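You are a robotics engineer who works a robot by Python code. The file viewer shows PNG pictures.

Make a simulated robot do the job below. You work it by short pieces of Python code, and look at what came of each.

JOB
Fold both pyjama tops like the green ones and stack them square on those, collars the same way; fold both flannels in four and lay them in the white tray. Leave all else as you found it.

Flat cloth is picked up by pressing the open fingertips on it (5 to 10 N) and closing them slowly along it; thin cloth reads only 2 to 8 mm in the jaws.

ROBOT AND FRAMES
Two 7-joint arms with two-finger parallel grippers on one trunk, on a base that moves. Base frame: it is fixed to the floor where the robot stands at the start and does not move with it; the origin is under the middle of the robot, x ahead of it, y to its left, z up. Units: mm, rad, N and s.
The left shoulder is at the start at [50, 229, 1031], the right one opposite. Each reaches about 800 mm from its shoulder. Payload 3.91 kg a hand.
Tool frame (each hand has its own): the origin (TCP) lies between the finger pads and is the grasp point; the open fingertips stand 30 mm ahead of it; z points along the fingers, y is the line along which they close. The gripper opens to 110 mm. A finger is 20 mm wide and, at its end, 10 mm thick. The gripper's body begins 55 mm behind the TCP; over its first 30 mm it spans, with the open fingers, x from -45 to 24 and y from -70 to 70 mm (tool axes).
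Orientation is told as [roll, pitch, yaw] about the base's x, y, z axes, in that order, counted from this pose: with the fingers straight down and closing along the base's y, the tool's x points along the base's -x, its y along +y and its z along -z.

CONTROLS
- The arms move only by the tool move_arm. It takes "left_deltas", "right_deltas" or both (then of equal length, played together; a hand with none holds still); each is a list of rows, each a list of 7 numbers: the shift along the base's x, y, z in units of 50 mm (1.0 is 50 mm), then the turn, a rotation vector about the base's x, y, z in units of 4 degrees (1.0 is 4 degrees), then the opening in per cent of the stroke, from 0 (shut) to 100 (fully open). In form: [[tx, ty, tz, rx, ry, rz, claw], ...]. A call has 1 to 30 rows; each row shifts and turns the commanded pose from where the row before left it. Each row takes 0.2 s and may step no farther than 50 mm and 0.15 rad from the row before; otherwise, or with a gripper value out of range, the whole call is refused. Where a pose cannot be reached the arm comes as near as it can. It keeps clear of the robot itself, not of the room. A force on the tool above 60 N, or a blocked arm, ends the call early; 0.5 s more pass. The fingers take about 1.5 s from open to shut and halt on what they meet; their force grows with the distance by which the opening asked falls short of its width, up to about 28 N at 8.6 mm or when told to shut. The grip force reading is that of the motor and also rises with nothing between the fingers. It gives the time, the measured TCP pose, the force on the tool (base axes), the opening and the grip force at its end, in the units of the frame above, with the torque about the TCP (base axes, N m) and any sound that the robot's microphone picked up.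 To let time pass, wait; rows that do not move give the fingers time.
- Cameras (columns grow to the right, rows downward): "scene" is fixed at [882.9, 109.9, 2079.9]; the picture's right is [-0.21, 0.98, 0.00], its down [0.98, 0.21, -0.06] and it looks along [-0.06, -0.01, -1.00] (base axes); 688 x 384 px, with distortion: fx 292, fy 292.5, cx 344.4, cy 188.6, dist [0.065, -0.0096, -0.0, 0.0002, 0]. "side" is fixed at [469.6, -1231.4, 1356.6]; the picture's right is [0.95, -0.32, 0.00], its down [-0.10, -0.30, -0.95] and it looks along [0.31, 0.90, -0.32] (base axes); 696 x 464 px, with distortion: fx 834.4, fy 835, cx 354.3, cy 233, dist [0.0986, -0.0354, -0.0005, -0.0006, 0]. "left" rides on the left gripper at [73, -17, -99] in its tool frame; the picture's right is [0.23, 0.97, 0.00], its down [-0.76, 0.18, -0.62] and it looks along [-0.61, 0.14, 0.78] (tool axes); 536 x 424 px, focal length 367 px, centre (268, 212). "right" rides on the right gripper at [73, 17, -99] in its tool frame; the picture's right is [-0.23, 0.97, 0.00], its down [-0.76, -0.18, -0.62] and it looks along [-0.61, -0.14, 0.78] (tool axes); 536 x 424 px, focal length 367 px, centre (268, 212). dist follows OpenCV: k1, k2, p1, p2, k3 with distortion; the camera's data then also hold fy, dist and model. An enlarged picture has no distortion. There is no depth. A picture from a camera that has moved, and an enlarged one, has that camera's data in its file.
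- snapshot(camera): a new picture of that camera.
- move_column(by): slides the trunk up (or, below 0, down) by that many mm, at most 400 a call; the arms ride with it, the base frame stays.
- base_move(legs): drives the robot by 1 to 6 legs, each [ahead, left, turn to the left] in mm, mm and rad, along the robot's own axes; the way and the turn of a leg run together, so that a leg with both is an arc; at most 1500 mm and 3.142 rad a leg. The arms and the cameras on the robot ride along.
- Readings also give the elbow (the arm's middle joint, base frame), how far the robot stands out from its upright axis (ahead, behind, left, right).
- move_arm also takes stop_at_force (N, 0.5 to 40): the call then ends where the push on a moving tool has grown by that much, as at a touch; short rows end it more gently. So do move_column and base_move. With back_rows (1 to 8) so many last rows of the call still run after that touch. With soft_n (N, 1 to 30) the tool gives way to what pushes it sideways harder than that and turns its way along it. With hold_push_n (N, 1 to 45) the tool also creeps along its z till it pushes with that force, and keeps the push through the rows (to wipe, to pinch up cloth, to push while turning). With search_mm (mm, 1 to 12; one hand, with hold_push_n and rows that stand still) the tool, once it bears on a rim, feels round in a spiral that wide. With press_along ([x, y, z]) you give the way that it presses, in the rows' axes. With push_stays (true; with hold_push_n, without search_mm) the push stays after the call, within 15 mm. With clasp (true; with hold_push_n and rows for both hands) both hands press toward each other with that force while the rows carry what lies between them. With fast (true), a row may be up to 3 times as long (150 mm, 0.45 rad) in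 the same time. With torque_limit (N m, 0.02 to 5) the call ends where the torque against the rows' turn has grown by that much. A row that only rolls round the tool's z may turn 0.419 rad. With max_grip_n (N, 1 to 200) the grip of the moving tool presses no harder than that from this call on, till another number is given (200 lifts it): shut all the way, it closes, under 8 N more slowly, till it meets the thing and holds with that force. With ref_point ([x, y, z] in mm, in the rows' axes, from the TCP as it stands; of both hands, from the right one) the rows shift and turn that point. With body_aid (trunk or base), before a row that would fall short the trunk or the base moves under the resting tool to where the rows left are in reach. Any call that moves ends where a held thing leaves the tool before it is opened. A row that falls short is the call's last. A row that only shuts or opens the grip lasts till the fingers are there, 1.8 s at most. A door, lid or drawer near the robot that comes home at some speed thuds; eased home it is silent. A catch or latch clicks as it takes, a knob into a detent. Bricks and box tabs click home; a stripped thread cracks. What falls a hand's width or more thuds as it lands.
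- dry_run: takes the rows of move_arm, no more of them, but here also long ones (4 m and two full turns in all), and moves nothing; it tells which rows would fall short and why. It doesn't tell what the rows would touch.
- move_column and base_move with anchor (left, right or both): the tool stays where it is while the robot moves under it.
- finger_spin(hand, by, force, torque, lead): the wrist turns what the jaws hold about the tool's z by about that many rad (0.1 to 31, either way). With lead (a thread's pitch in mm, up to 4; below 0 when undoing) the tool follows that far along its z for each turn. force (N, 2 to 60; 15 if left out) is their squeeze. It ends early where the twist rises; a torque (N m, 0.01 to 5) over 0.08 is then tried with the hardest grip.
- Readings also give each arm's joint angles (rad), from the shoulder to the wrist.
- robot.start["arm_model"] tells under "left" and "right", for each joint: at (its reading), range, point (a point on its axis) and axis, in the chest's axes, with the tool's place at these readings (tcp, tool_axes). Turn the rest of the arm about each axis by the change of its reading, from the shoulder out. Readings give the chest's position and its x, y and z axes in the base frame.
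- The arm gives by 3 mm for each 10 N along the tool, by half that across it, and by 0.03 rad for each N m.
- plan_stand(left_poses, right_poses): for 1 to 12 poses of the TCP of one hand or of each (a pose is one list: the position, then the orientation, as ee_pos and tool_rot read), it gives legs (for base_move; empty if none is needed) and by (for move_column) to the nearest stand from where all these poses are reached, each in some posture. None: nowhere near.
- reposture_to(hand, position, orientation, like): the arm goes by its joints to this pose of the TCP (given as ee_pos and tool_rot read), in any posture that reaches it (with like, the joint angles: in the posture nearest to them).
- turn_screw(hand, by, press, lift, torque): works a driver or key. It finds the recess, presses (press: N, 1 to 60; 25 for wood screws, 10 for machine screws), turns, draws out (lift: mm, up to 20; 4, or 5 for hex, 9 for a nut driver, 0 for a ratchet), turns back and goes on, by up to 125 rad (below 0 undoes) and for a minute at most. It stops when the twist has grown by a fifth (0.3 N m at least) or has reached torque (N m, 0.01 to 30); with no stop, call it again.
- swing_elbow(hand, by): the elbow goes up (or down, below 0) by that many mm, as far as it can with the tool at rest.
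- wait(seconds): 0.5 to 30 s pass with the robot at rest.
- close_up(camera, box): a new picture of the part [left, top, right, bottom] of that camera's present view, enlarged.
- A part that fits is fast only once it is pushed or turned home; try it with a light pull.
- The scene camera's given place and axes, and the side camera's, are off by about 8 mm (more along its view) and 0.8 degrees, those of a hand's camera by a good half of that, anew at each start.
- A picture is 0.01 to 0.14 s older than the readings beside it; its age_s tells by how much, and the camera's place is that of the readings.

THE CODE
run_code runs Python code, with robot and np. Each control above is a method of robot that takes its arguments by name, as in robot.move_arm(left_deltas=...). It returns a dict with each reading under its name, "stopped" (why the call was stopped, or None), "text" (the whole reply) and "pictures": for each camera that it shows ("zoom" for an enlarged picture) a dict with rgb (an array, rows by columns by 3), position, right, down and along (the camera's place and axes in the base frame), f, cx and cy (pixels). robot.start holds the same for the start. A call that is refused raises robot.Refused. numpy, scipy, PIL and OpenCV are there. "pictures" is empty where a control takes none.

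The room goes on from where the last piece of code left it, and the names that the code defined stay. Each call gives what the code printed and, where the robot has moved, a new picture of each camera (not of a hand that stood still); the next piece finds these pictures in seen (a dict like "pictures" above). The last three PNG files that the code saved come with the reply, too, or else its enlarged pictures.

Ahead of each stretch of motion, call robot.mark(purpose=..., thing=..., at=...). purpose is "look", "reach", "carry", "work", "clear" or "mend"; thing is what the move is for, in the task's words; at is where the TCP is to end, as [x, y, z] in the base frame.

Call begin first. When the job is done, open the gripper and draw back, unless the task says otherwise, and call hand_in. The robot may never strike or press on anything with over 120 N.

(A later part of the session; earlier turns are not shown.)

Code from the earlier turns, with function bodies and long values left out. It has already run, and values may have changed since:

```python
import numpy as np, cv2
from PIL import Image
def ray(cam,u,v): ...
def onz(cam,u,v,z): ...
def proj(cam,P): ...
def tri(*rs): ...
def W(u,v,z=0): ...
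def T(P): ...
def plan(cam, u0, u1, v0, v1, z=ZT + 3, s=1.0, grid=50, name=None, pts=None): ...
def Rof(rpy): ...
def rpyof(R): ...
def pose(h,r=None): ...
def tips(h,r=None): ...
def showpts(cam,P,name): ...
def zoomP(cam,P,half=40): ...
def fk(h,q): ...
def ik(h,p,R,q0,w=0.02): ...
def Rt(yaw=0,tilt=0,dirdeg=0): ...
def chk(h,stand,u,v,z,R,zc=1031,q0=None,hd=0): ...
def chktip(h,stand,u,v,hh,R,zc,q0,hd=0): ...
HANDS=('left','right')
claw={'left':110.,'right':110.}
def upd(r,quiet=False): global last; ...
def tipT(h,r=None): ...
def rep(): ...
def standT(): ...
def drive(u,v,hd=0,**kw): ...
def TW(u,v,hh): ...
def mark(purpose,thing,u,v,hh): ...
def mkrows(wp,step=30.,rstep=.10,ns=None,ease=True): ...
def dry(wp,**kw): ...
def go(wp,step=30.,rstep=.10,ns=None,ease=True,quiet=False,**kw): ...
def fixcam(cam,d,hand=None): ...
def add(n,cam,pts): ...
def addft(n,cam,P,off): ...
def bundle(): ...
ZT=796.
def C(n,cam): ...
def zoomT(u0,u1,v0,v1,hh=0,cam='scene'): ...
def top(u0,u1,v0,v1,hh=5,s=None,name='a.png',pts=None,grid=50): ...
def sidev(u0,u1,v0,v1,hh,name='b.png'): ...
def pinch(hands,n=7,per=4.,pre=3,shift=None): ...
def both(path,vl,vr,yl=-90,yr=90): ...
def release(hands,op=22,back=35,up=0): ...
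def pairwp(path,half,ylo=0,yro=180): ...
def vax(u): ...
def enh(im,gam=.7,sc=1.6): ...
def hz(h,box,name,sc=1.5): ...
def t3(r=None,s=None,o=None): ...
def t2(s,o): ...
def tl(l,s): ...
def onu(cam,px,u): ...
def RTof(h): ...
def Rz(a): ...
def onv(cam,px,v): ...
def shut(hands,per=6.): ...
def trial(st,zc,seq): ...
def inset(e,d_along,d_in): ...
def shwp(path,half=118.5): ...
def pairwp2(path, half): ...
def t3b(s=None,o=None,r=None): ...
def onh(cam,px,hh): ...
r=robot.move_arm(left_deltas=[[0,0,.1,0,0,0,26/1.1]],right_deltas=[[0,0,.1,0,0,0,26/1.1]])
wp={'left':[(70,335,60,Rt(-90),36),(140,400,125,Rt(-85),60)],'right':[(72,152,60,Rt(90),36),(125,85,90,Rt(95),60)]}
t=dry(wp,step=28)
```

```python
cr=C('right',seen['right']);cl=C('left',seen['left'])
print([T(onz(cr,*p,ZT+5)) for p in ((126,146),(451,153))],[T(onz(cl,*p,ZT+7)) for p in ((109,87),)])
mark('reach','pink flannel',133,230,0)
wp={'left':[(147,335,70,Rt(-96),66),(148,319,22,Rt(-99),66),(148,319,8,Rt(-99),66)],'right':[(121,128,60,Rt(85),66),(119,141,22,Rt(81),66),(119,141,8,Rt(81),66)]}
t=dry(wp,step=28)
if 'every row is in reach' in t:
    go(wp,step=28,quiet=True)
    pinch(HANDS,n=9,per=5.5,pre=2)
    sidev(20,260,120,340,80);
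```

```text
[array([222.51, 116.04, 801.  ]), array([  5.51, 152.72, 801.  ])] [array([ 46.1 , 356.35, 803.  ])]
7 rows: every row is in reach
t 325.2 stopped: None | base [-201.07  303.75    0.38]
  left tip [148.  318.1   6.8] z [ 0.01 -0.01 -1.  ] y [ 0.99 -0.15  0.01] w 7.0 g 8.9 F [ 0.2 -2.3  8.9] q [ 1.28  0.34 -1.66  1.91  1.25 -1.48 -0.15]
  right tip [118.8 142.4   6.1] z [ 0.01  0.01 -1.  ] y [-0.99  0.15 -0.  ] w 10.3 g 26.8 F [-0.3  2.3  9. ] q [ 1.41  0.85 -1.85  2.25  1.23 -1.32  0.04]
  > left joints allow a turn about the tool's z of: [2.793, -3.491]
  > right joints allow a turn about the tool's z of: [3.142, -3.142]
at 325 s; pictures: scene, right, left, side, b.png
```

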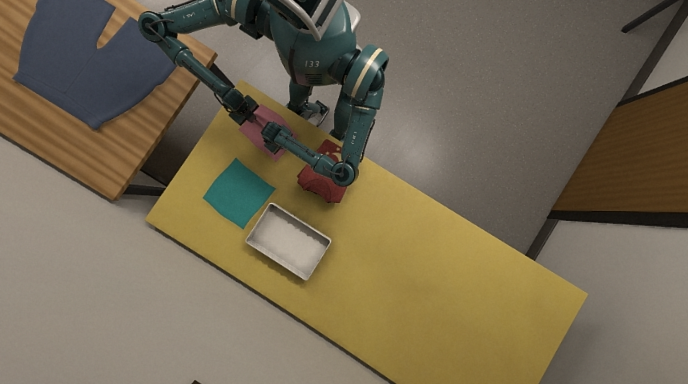

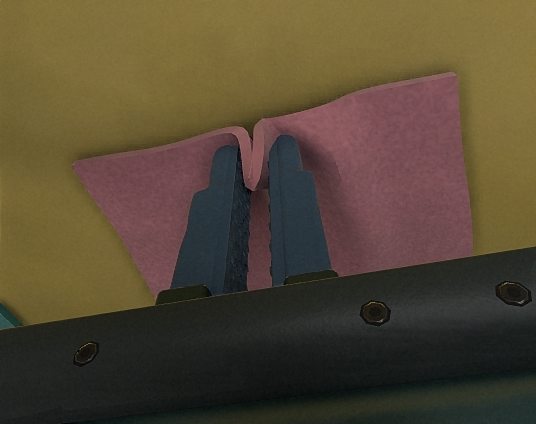

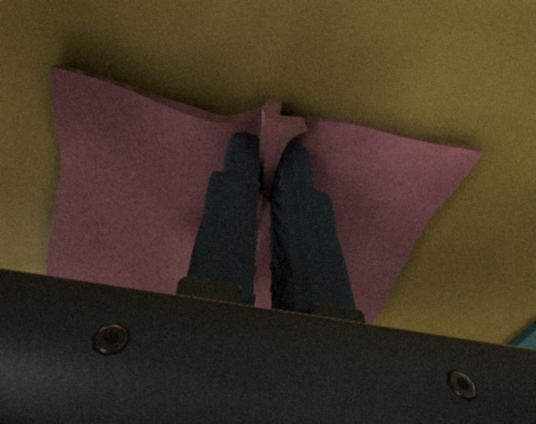

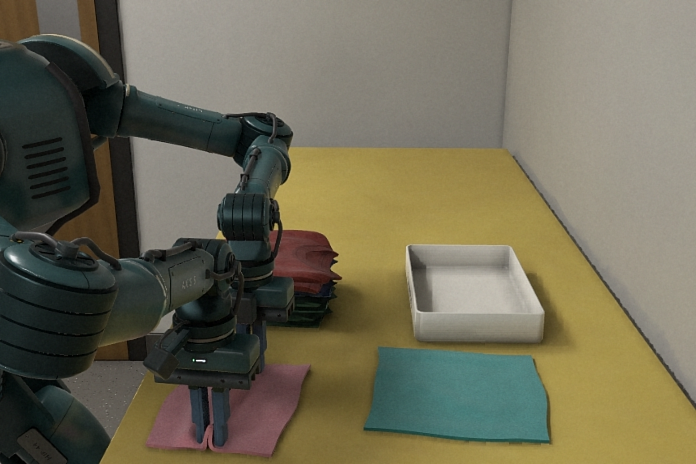

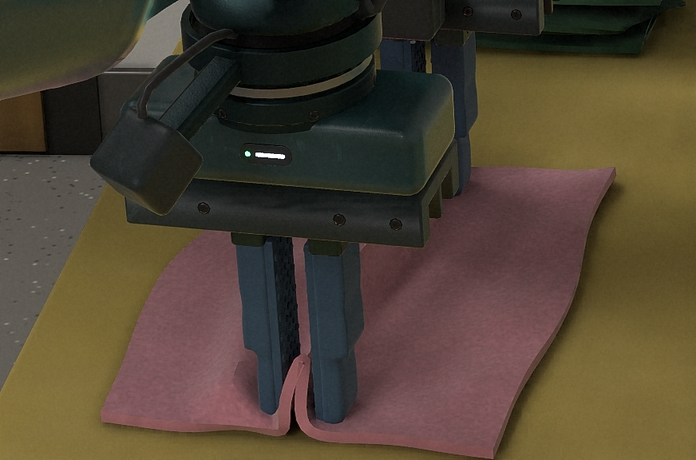

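```python
cr=C('right',seen['right']);cl=C('left',seen['left'])
d=np.array([np.cos(np.radians(-9)),np.sin(np.radians(-9))])
print('right legs',[round((T(onz(cr,*p,ZT+6))[:2]-tipT('right')[:2])@d,1) for p in ((457,74),(72,164))],'left legs',[round((T(onz(cl,*p,ZT+7))[:2]-tipT('left')[:2])@d,1) for p in ((53,67),(483,153))])
mark('work','pink flannel',160,230,16)
wp={'left':[(162,318,40,Rt(-97),None),(208,319,85,Rt(-93,6),None),(252,319,102,Rt(-90,12),None),(234,319,82,Rt(-90,16),None),(200,319,52,Rt(-90,25),None),(170,319,26,Rt(-90,31),None),(156,319,16,Rt(-90,33),None)],
    'right':[(140,141,40,Rt(83),None),(199,141,85,Rt(87,6),None),(252,141,102,Rt(90,12),None),(234,141,82,Rt(90,16),None),(200,141,52,Rt(90,25),None),(170,141,26,Rt(90,31),None),(156,141,16,Rt(90,33),None)]}
t=dry(wp,step=17)
if 'every row is in reach' in t:
    go(wp,step=17)
    top(60,320,80,380,hh=8,name='a.png',grid=25)
    sidev(100,290,120,340,80);
```

```text
right legs [np.float64(-75.3), np.float64(79.7)] left legs [np.float64(-73.7), np.float64(79.9)]
19 rows: every row is in reach
t 329.4 stopped: None | base [-200.98  303.79    0.38]
  left tip [155.9 318.5  11.9] z [ 0.54  0.01 -0.84] y [ 0.84 -0.    0.54] w 6.5 g 7.0 F [ 0.8 -3.6  0.9] q [ 1.28  0.27 -1.89  2.17  0.59 -1.66  0.42]
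  right tip [156.1 141.5  14. ] z [ 0.55  0.   -0.84] y [-0.84  0.   -0.55] w 7.6 g 18.9 F [0.3 5.  1.9] q [ 1.31  0.85 -1.99  2.44  0.39 -1.44  0.25]
  > left joints allow a turn about the tool's z of: [3.665, -3.665]
  > right joints allow a turn about the tool's z of: [4.189, -3.665]
at 329 s; pictures: scene, right, left, side, a.png, b.png
```

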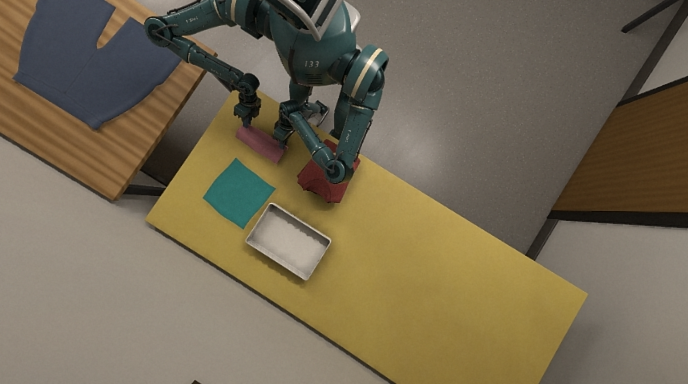

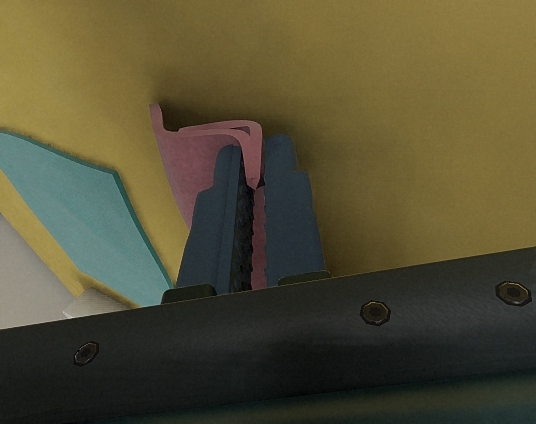

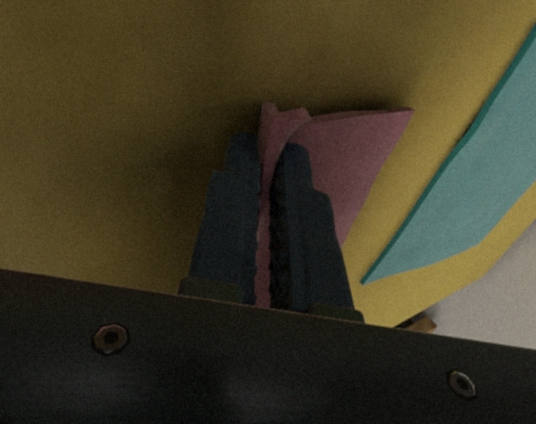

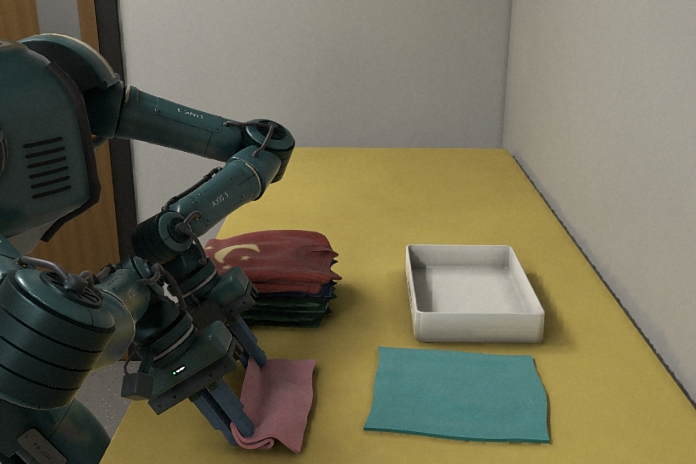

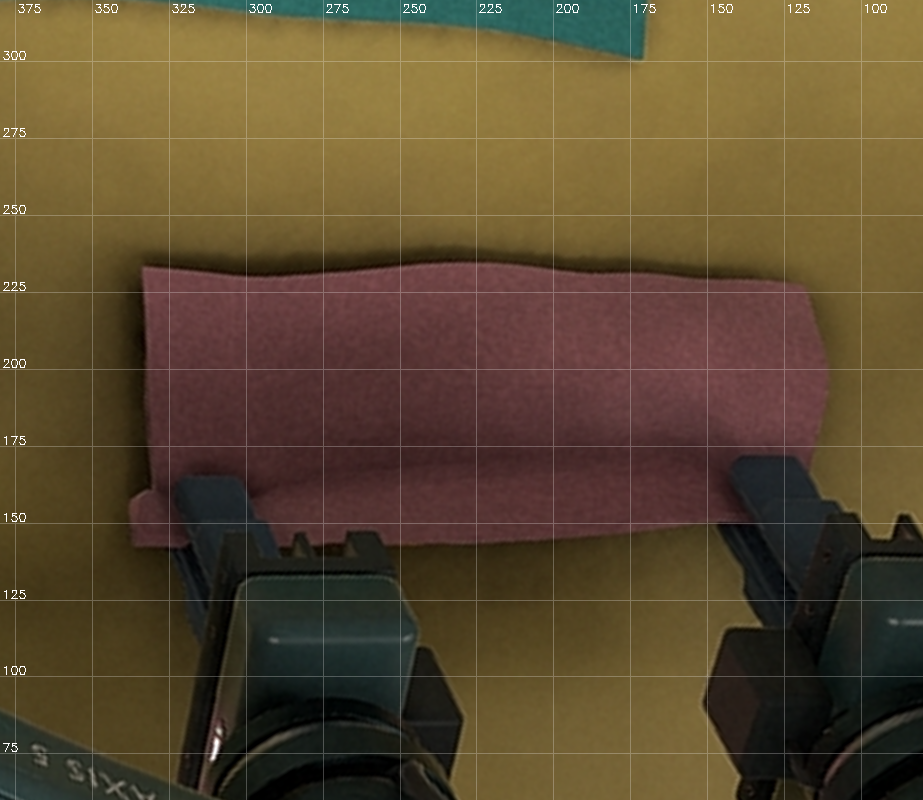

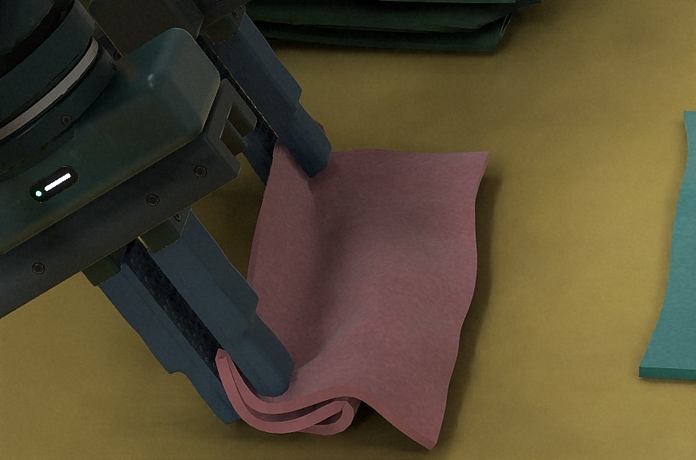

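```python
mark('mend','pink flannel',270,230,98)
wp=both([(185,55,30),(235,92,27),(272,100,26)],317.5,142)
t=dry(wp,step=20)
if 'every row is in reach' in t:
    go(wp,step=20)
    sidev(170,370,120,340,130);
```

```text
9 rows: every row is in reach
t 331.7 stopped: None | base [-201.07  303.75    0.38]
  left tip [271.5 318.3  99.6] z [ 0.44  0.   -0.9 ] y [0.9  0.   0.44] w 6.5 g 7.1 F [ 0. -3.  0.] q [ 1.47  0.34 -1.61  1.87  1.   -1.51 -0.02]
  right tip [271.4 141.3  97.4] z [ 0.43 -0.   -0.9 ] y [-0.9  -0.   -0.43] w 8.4 g 21.4 F [-0.4  3.9 -0.1] q [ 1.59  0.82 -1.76  2.11  1.04 -1.32 -0.17]
  > left joints allow a turn about the tool's z of: [3.142, -3.665]
  > right joints allow a turn about the tool's z of: [3.84, -3.142]
at 332 s; pictures: scene, right, left, side, b.png
```

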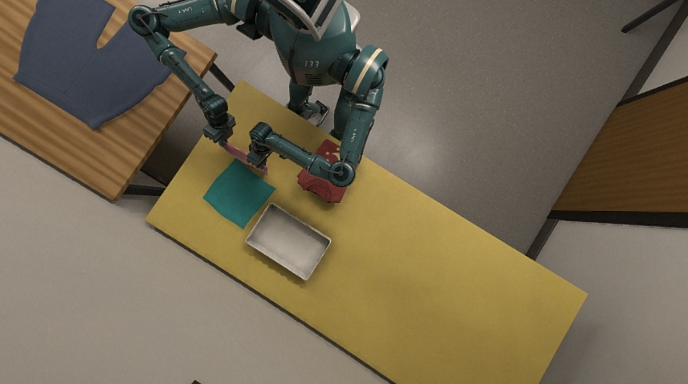

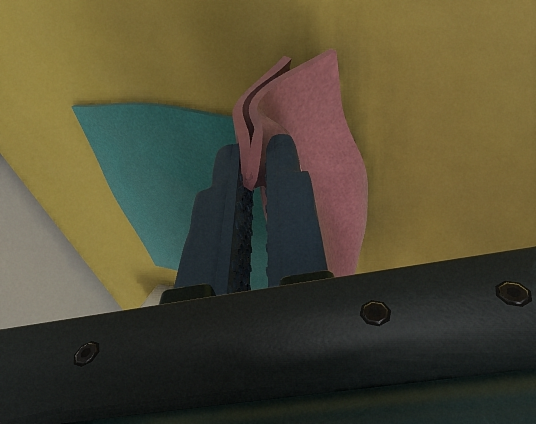

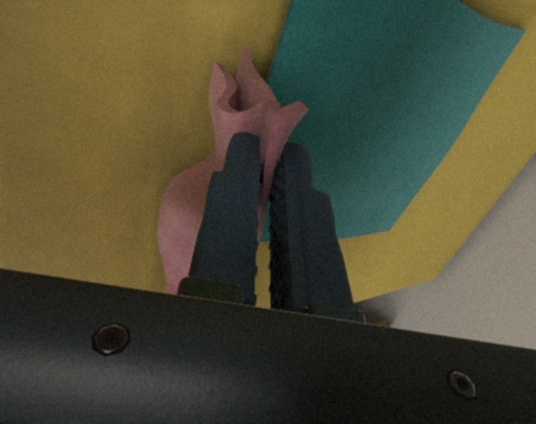

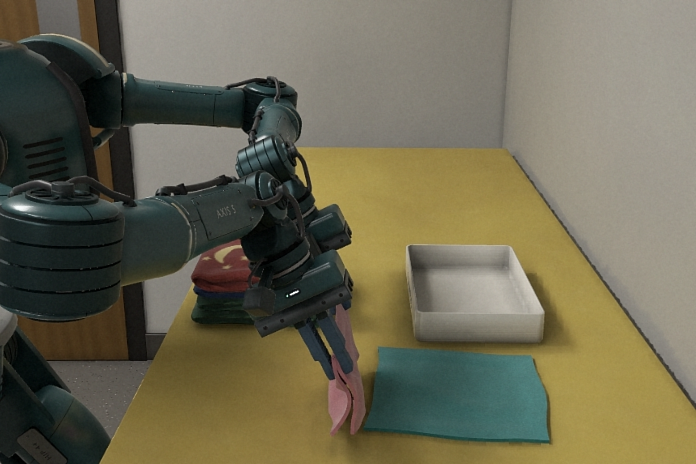

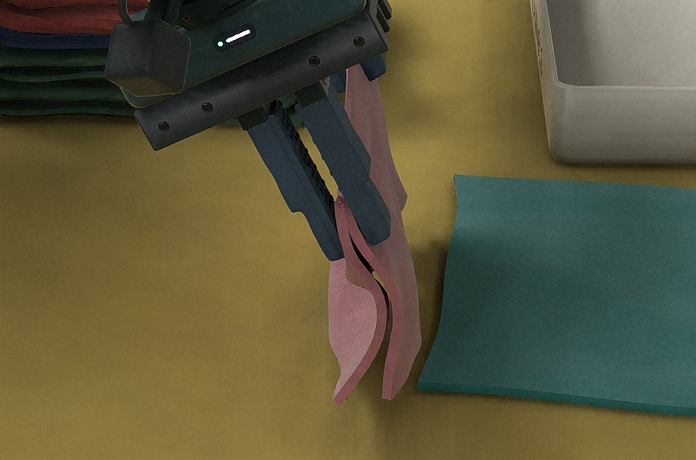

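```python
import inspect
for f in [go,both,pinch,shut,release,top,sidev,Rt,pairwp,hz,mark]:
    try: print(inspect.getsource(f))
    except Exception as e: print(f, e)
rep()
print(claw)
sidev(100,400,60,400,40,'s1')
```

```text
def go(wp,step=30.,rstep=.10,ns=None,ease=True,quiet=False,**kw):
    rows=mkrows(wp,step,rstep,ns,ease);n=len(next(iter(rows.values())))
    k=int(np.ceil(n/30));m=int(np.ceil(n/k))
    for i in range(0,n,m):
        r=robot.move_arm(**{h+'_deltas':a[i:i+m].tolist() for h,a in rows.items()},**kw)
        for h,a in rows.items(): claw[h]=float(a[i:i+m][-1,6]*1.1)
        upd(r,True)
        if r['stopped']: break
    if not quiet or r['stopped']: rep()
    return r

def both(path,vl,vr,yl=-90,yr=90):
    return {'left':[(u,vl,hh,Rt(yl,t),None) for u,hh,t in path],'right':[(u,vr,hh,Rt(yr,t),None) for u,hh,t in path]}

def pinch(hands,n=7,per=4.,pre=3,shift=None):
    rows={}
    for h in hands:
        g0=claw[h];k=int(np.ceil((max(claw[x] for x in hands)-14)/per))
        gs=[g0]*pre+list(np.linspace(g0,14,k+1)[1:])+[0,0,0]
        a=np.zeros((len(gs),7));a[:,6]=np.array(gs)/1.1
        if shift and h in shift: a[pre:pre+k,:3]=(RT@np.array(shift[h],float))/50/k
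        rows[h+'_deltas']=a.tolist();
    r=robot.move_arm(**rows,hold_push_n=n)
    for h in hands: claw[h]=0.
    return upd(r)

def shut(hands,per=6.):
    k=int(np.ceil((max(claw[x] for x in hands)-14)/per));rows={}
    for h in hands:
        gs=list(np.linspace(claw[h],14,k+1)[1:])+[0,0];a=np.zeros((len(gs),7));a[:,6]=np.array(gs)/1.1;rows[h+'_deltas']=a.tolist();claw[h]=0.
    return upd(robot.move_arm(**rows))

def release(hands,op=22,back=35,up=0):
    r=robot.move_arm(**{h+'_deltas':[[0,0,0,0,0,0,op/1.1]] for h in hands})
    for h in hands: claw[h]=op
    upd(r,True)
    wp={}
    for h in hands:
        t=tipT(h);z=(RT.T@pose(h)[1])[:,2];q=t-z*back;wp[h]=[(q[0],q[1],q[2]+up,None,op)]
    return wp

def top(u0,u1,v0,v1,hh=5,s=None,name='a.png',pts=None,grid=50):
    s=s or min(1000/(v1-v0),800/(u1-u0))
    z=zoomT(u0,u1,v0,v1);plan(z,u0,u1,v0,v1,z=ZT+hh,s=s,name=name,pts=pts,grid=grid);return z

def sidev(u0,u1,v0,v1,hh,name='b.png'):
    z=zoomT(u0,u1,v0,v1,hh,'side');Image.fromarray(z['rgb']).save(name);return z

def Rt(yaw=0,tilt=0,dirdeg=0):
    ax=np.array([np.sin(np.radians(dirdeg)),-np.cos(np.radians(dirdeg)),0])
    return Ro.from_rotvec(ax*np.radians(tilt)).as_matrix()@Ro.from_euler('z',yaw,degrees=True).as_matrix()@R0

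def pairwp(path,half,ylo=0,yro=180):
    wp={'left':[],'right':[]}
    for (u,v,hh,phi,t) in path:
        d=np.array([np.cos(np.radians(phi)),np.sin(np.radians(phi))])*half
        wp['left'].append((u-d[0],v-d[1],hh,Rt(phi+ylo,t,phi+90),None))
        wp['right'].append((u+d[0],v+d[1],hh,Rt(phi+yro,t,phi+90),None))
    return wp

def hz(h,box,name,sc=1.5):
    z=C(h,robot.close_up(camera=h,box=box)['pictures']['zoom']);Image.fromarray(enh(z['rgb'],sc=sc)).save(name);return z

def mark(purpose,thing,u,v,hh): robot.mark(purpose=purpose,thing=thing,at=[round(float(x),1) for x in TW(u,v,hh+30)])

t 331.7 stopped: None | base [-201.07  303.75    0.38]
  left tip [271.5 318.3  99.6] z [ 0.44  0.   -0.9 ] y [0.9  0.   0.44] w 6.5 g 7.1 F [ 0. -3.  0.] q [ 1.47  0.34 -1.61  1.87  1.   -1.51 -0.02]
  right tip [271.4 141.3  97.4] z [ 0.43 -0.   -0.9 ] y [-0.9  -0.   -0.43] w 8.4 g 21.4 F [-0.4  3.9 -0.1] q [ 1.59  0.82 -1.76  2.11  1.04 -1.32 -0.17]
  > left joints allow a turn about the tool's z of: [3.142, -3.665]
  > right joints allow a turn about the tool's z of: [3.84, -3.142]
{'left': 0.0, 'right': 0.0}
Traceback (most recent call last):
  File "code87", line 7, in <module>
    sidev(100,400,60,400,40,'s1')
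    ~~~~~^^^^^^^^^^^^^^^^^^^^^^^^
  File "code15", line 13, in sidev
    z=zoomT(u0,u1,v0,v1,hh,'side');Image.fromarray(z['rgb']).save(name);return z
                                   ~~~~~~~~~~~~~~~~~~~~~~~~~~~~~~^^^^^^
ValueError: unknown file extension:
at 333 s; pictures: 369_zoom.png
```

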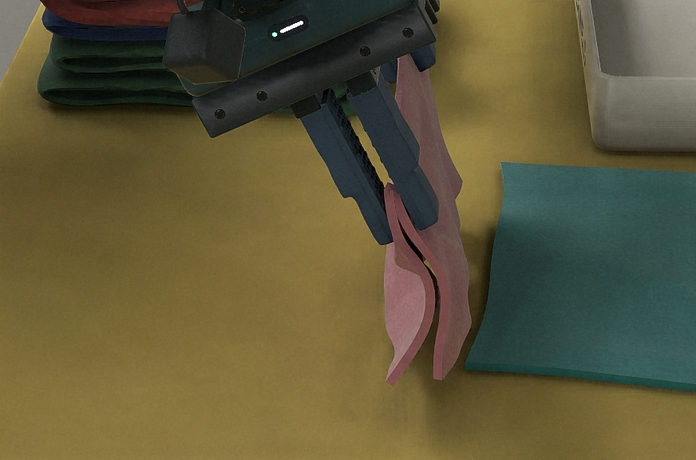

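```python
a=robot.snapshot(camera='left')['pictures']['left'];b=robot.snapshot(camera='right')['pictures']['right']
Image.fromarray(np.hstack([enh(a['rgb'],sc=1.5),enh(b['rgb'],sc=1.5)])).save('h.png')
top(100,560,0,450,40,name='a.png')
```

```text
at 333 s; pictures: h.png, a.png
```

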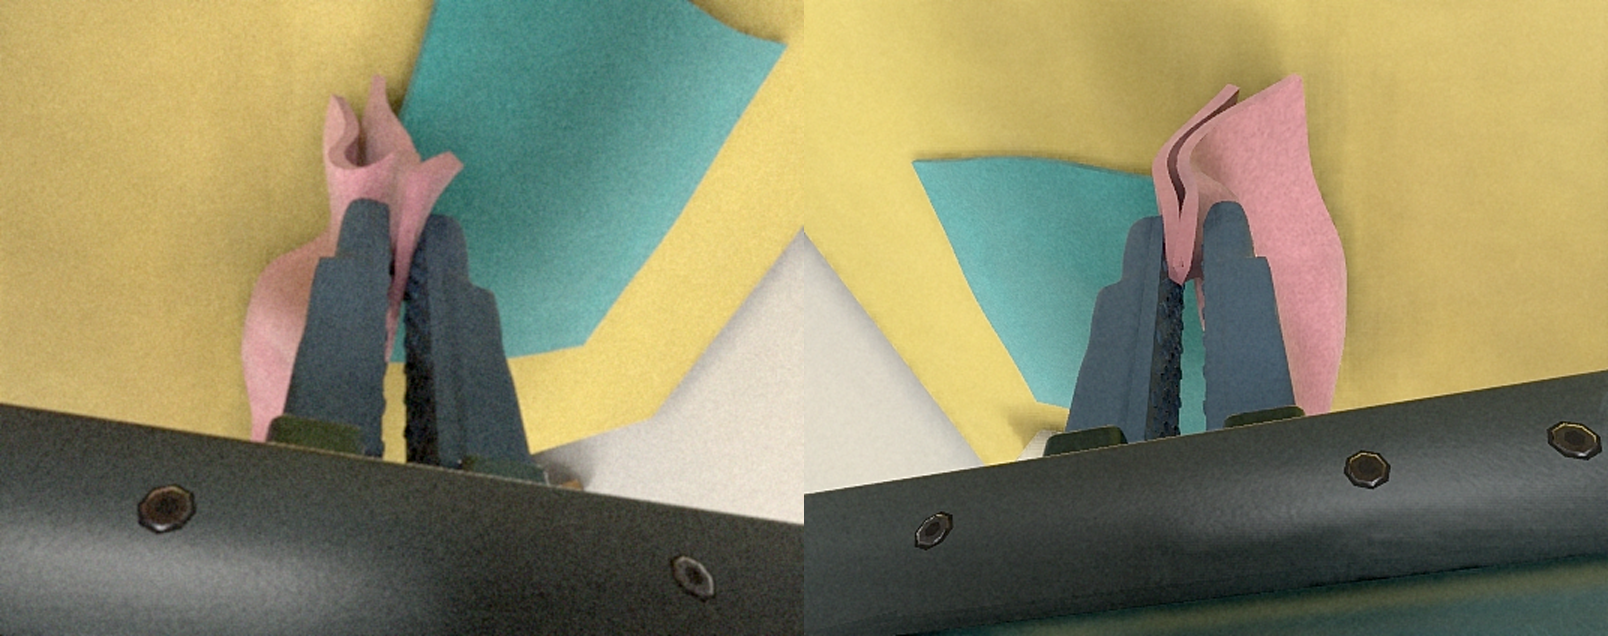

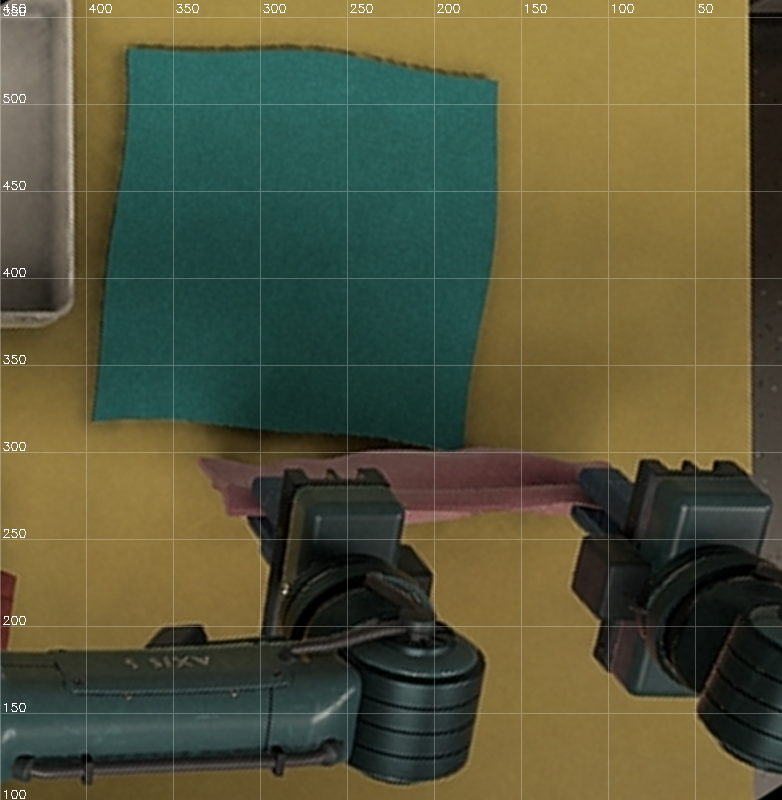

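```python
mark('work','pink flannel',215,318,63)
wp=both([(268,83,28),(245,73,30),(212,62,32)],317.5,142.5)
t=dry(wp,step=16)
if 'every row is in reach' in t:
    go(wp,step=16)
    sidev(100,400,60,400,40,'b.png')
    a=robot.snapshot(camera='left')['pictures']['left'];b=robot.snapshot(camera='right')['pictures']['right']
    Image.fromarray(np.hstack([enh(a['rgb'],sc=1.5),enh(b['rgb'],sc=1.5)])).save('h.png')
```

```text
6 rows: every row is in reach
t 334.6 stopped: None | base [-201.07  303.75    0.38]
  left tip [212.4 318.7  61.9] z [ 0.53  0.01 -0.85] y [0.85 0.   0.53] w 6.5 g 6.6 F [ 0.4 -2.5  0.1] q [ 1.4   0.32 -1.75  2.09  0.76 -1.59  0.25]
  right tip [211.9 142.2  62.5] z [ 0.53 -0.01 -0.85] y [-0.85  0.   -0.53] w 8.2 g 20.9 F [-0.2  3.8 -0.2] q [ 1.46  0.86 -1.85  2.35  0.7  -1.39  0.09]
  > left joints allow a turn about the tool's z of: [3.84, -3.84]
  > right joints allow a turn about the tool's z of: [4.363, -3.491]
at 335 s; pictures: scene, right, left, side, b.png, h.png
```

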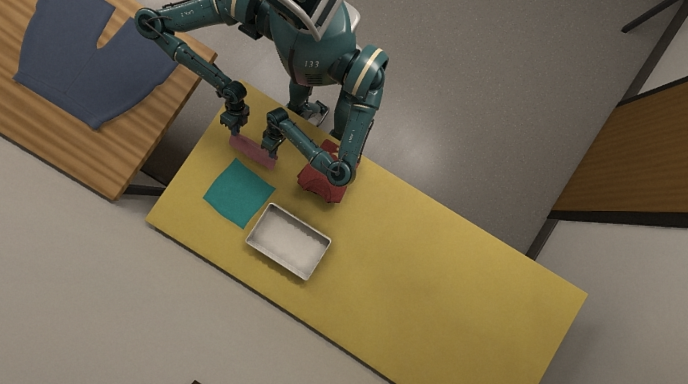

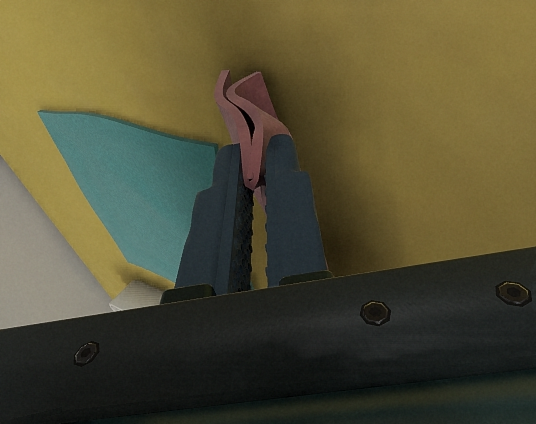

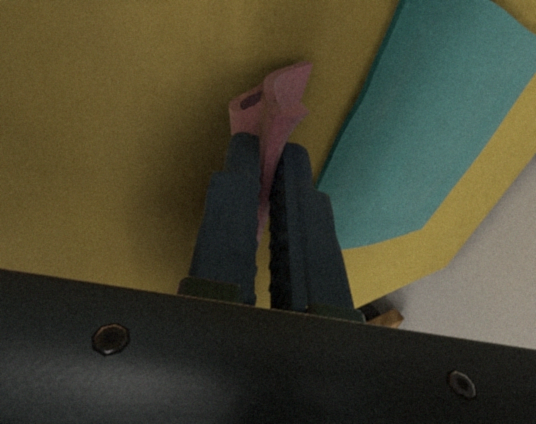

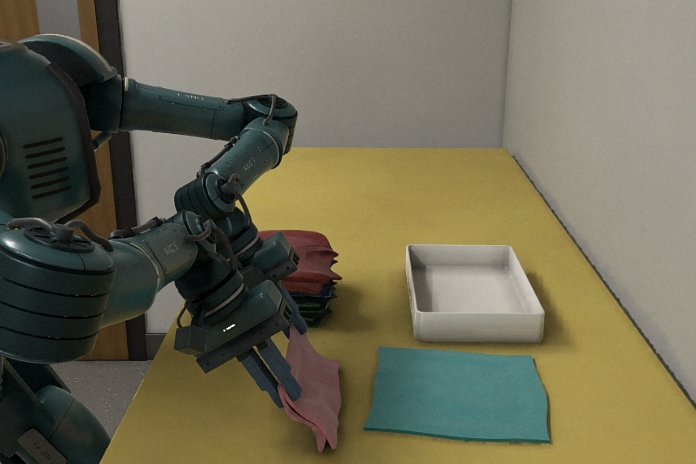

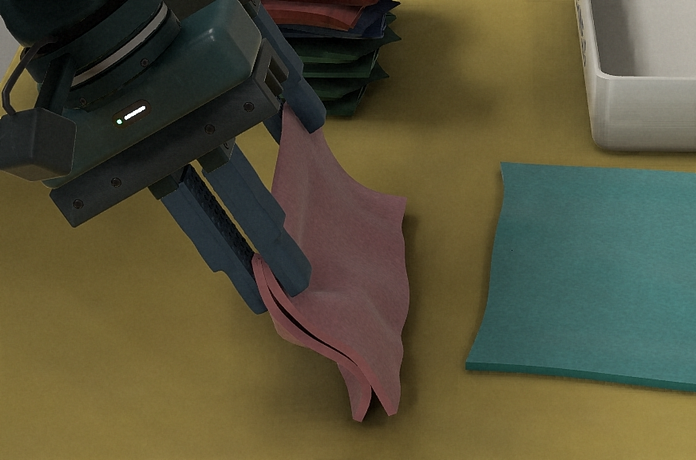

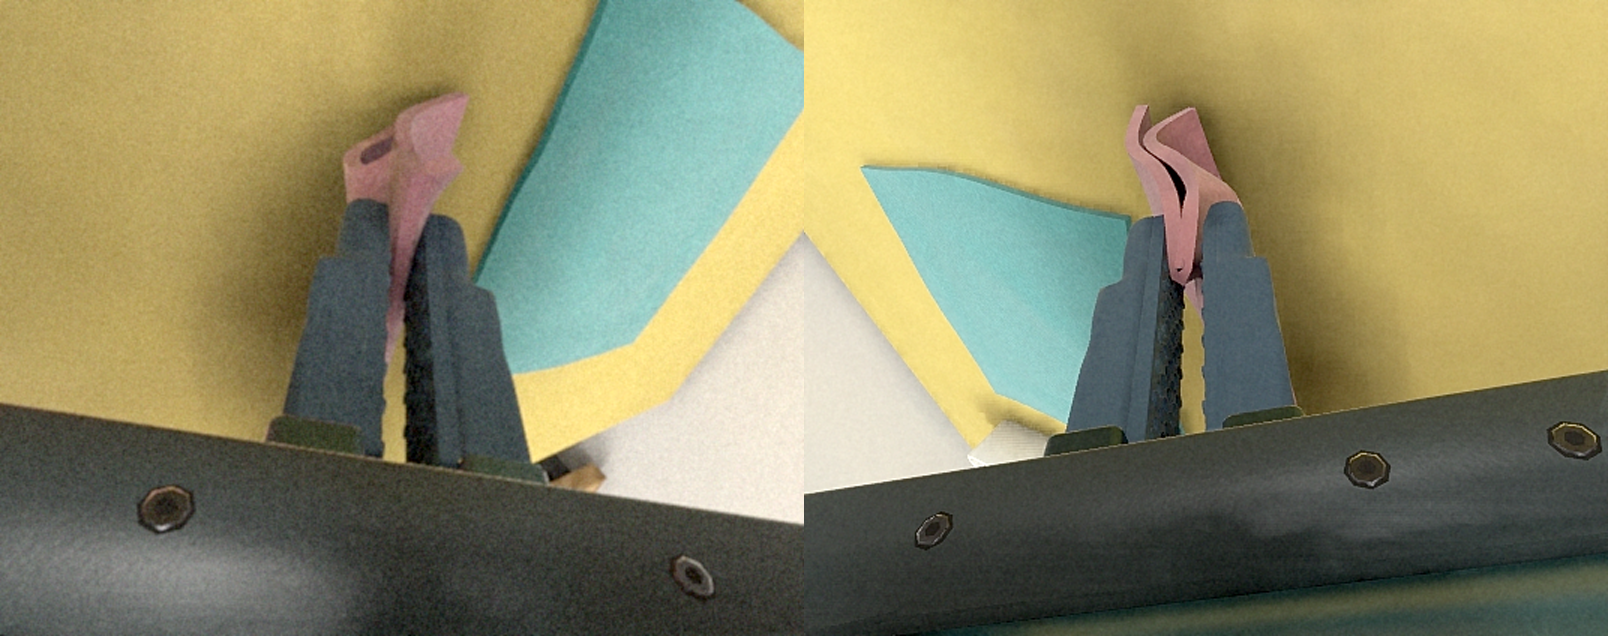

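```python
mark('work','pink flannel',148,318,17)
wp=both([(186,51,33),(164,36,33),(148,17,33)],317.5,142.5)
t=dry(wp,step=16)
if 'every row is in reach' in t:
    go(wp,step=16)
    sidev(100,400,60,400,20,'b.png')
    a=robot.snapshot(camera='left')['pictures']['left'];b=robot.snapshot(camera='right')['pictures']['right']
    Image.fromarray(np.hstack([enh(a['rgb'],sc=1.5),enh(b['rgb'],sc=1.5)])).save('h.png')
    top(50,350,50,420,8,name='a.png')
```

```text
7 rows: every row is in reach
t 336.5 stopped: None | base [-201.07  303.75    0.38]
  left tip [148.4 316.3  17.2] z [ 0.54  0.   -0.84] y [0.84 0.   0.54] w 6.5 g 6.5 F [ 0.7 -2.4  0.2] q [ 1.27  0.26 -1.87  2.19  0.59 -1.69  0.43]
  right tip [147.6 142.6  17.9] z [ 0.55  0.   -0.84] y [-0.84  0.   -0.55] w 6.5 g 16.5 F [-0.6  4.7  1.1] q [ 1.31  0.85 -1.99  2.48  0.39 -1.47  0.26]
  > left joints allow a turn about the tool's z of: [3.665, -3.665]
  > right joints allow a turn about the tool's z of: [4.189, -3.665]
at 337 s; pictures: scene, right, left, side, b.png, h.png, a.png
```

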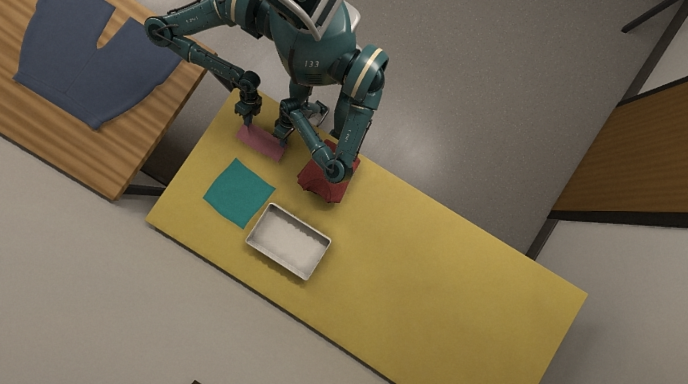

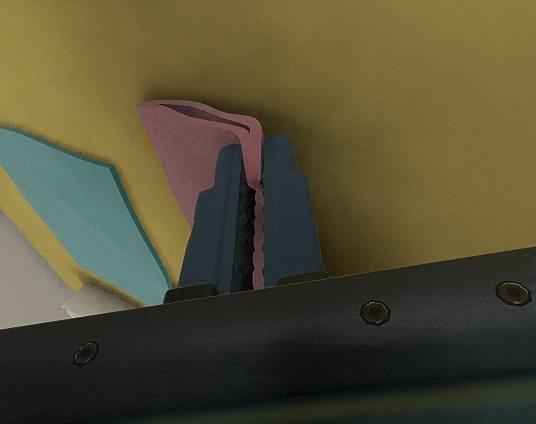

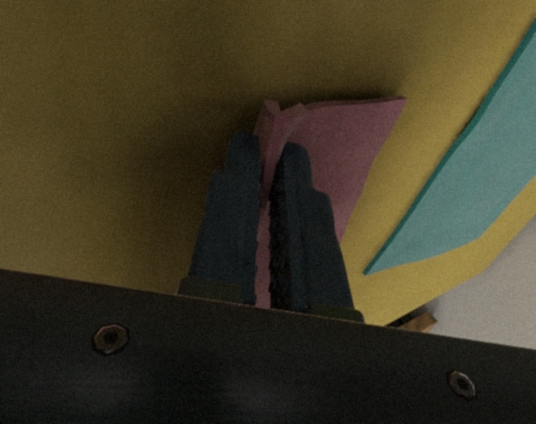

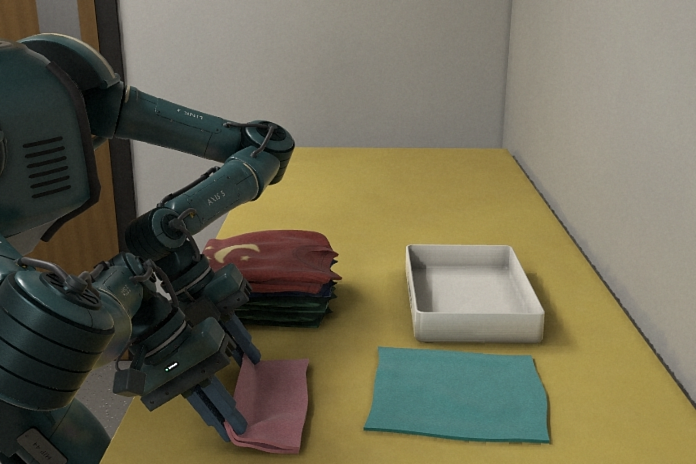

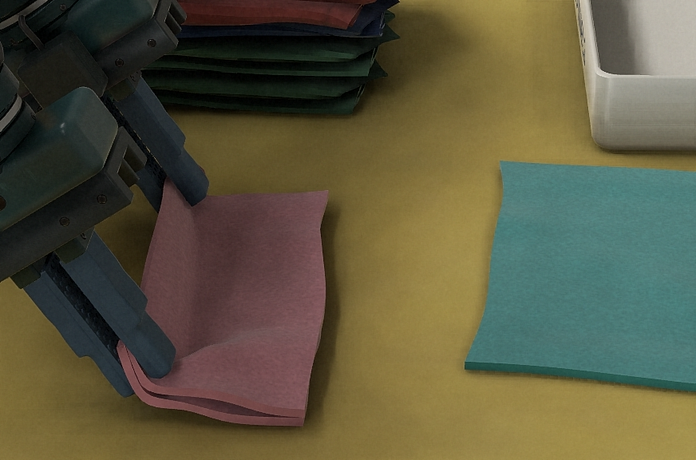

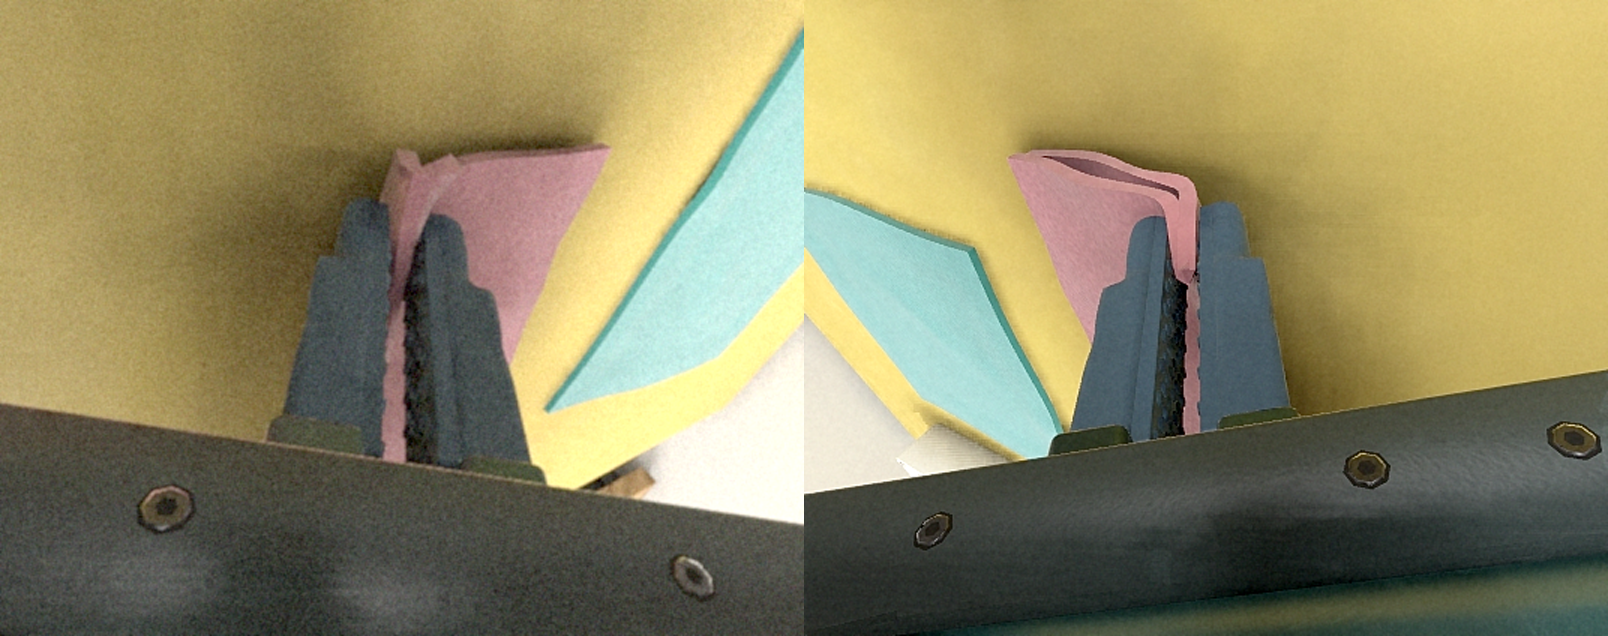

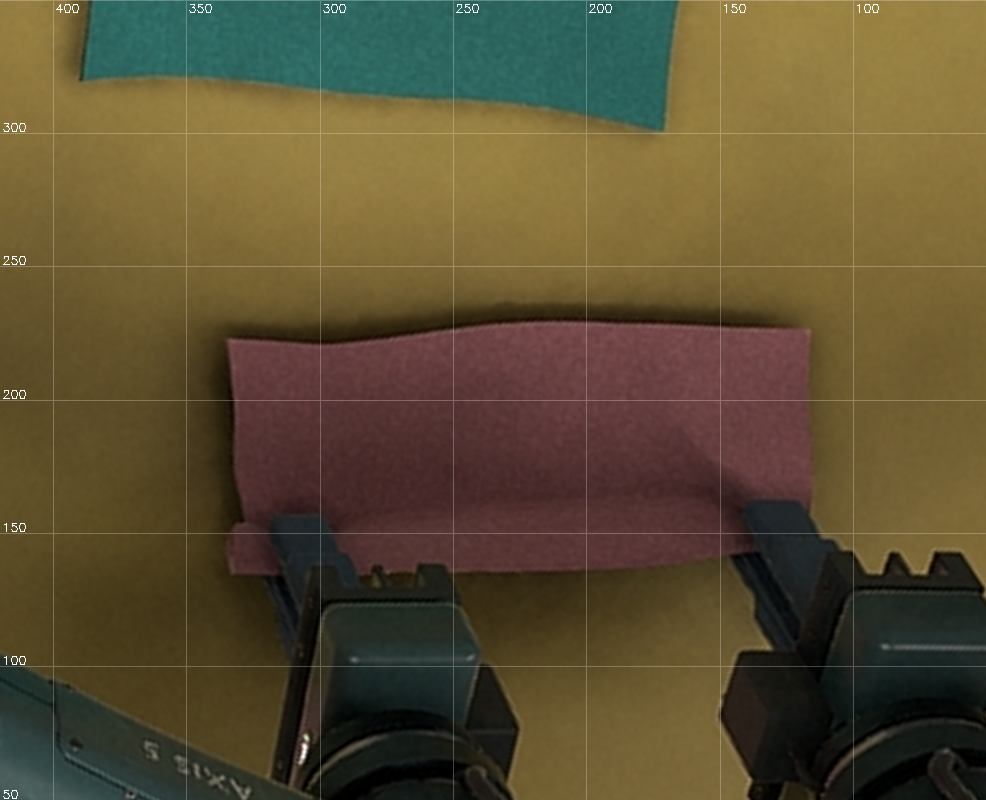

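```python
wp={'left':[(134,316.5,40,Rt(-90,25),24),(131,308,70,Rt(-80,13),30),(138,255,85,Rt(-35,3),62),(142,226,60,Rt(0,0),88)],
    'right':[(134,142.5,40,Rt(90,25),24),(134,132,72,Rt(90,13),24),(195,80,120,Rt(88,4),36),(270,55,140,Rt(85,0),46)]}
t=dry(wp,step=30,rstep=.13)
if 'every row is in reach' in t:
    mark('clear','pink flannel',134,316,40)
    release(['left','right'],24)
    mark('reach','pink flannel',142,226,60)
    go(wp,step=30,rstep=.13)
    sidev(80,330,80,380,20,'b.png')
    top(50,350,50,420,8,name='a.png')
    hz('left',[0,0,536,424],'h.png',1.6)
```

```text
16 rows: every row is in reach
t 341.0 stopped: None | base [-201.07  303.75    0.38]
  left tip [142.  225.2  59.8] z [ 0.  0. -1.] y [0. 1. 0.] w 88.0 g 0.0 F [0.2 0.3 0.4] q [ 1.21  0.03 -1.44  1.71  1.23 -1.74  1.62]
  right tip [271.   55.  140.3] z [ 0.  0. -1.] y [-1.    0.09  0.  ] w 44.5 g 0.1 F [-0.  -0.2  0.1] q [ 1.67  0.91 -1.66  1.75  1.63 -1.56 -0.63]
  > left joints allow a turn about the tool's z of: [4.712, -1.396]
  > right joints allow a turn about the tool's z of: [3.665, -2.269]
at 341 s; pictures: scene, right, left, side, b.png, a.png, h.png
```

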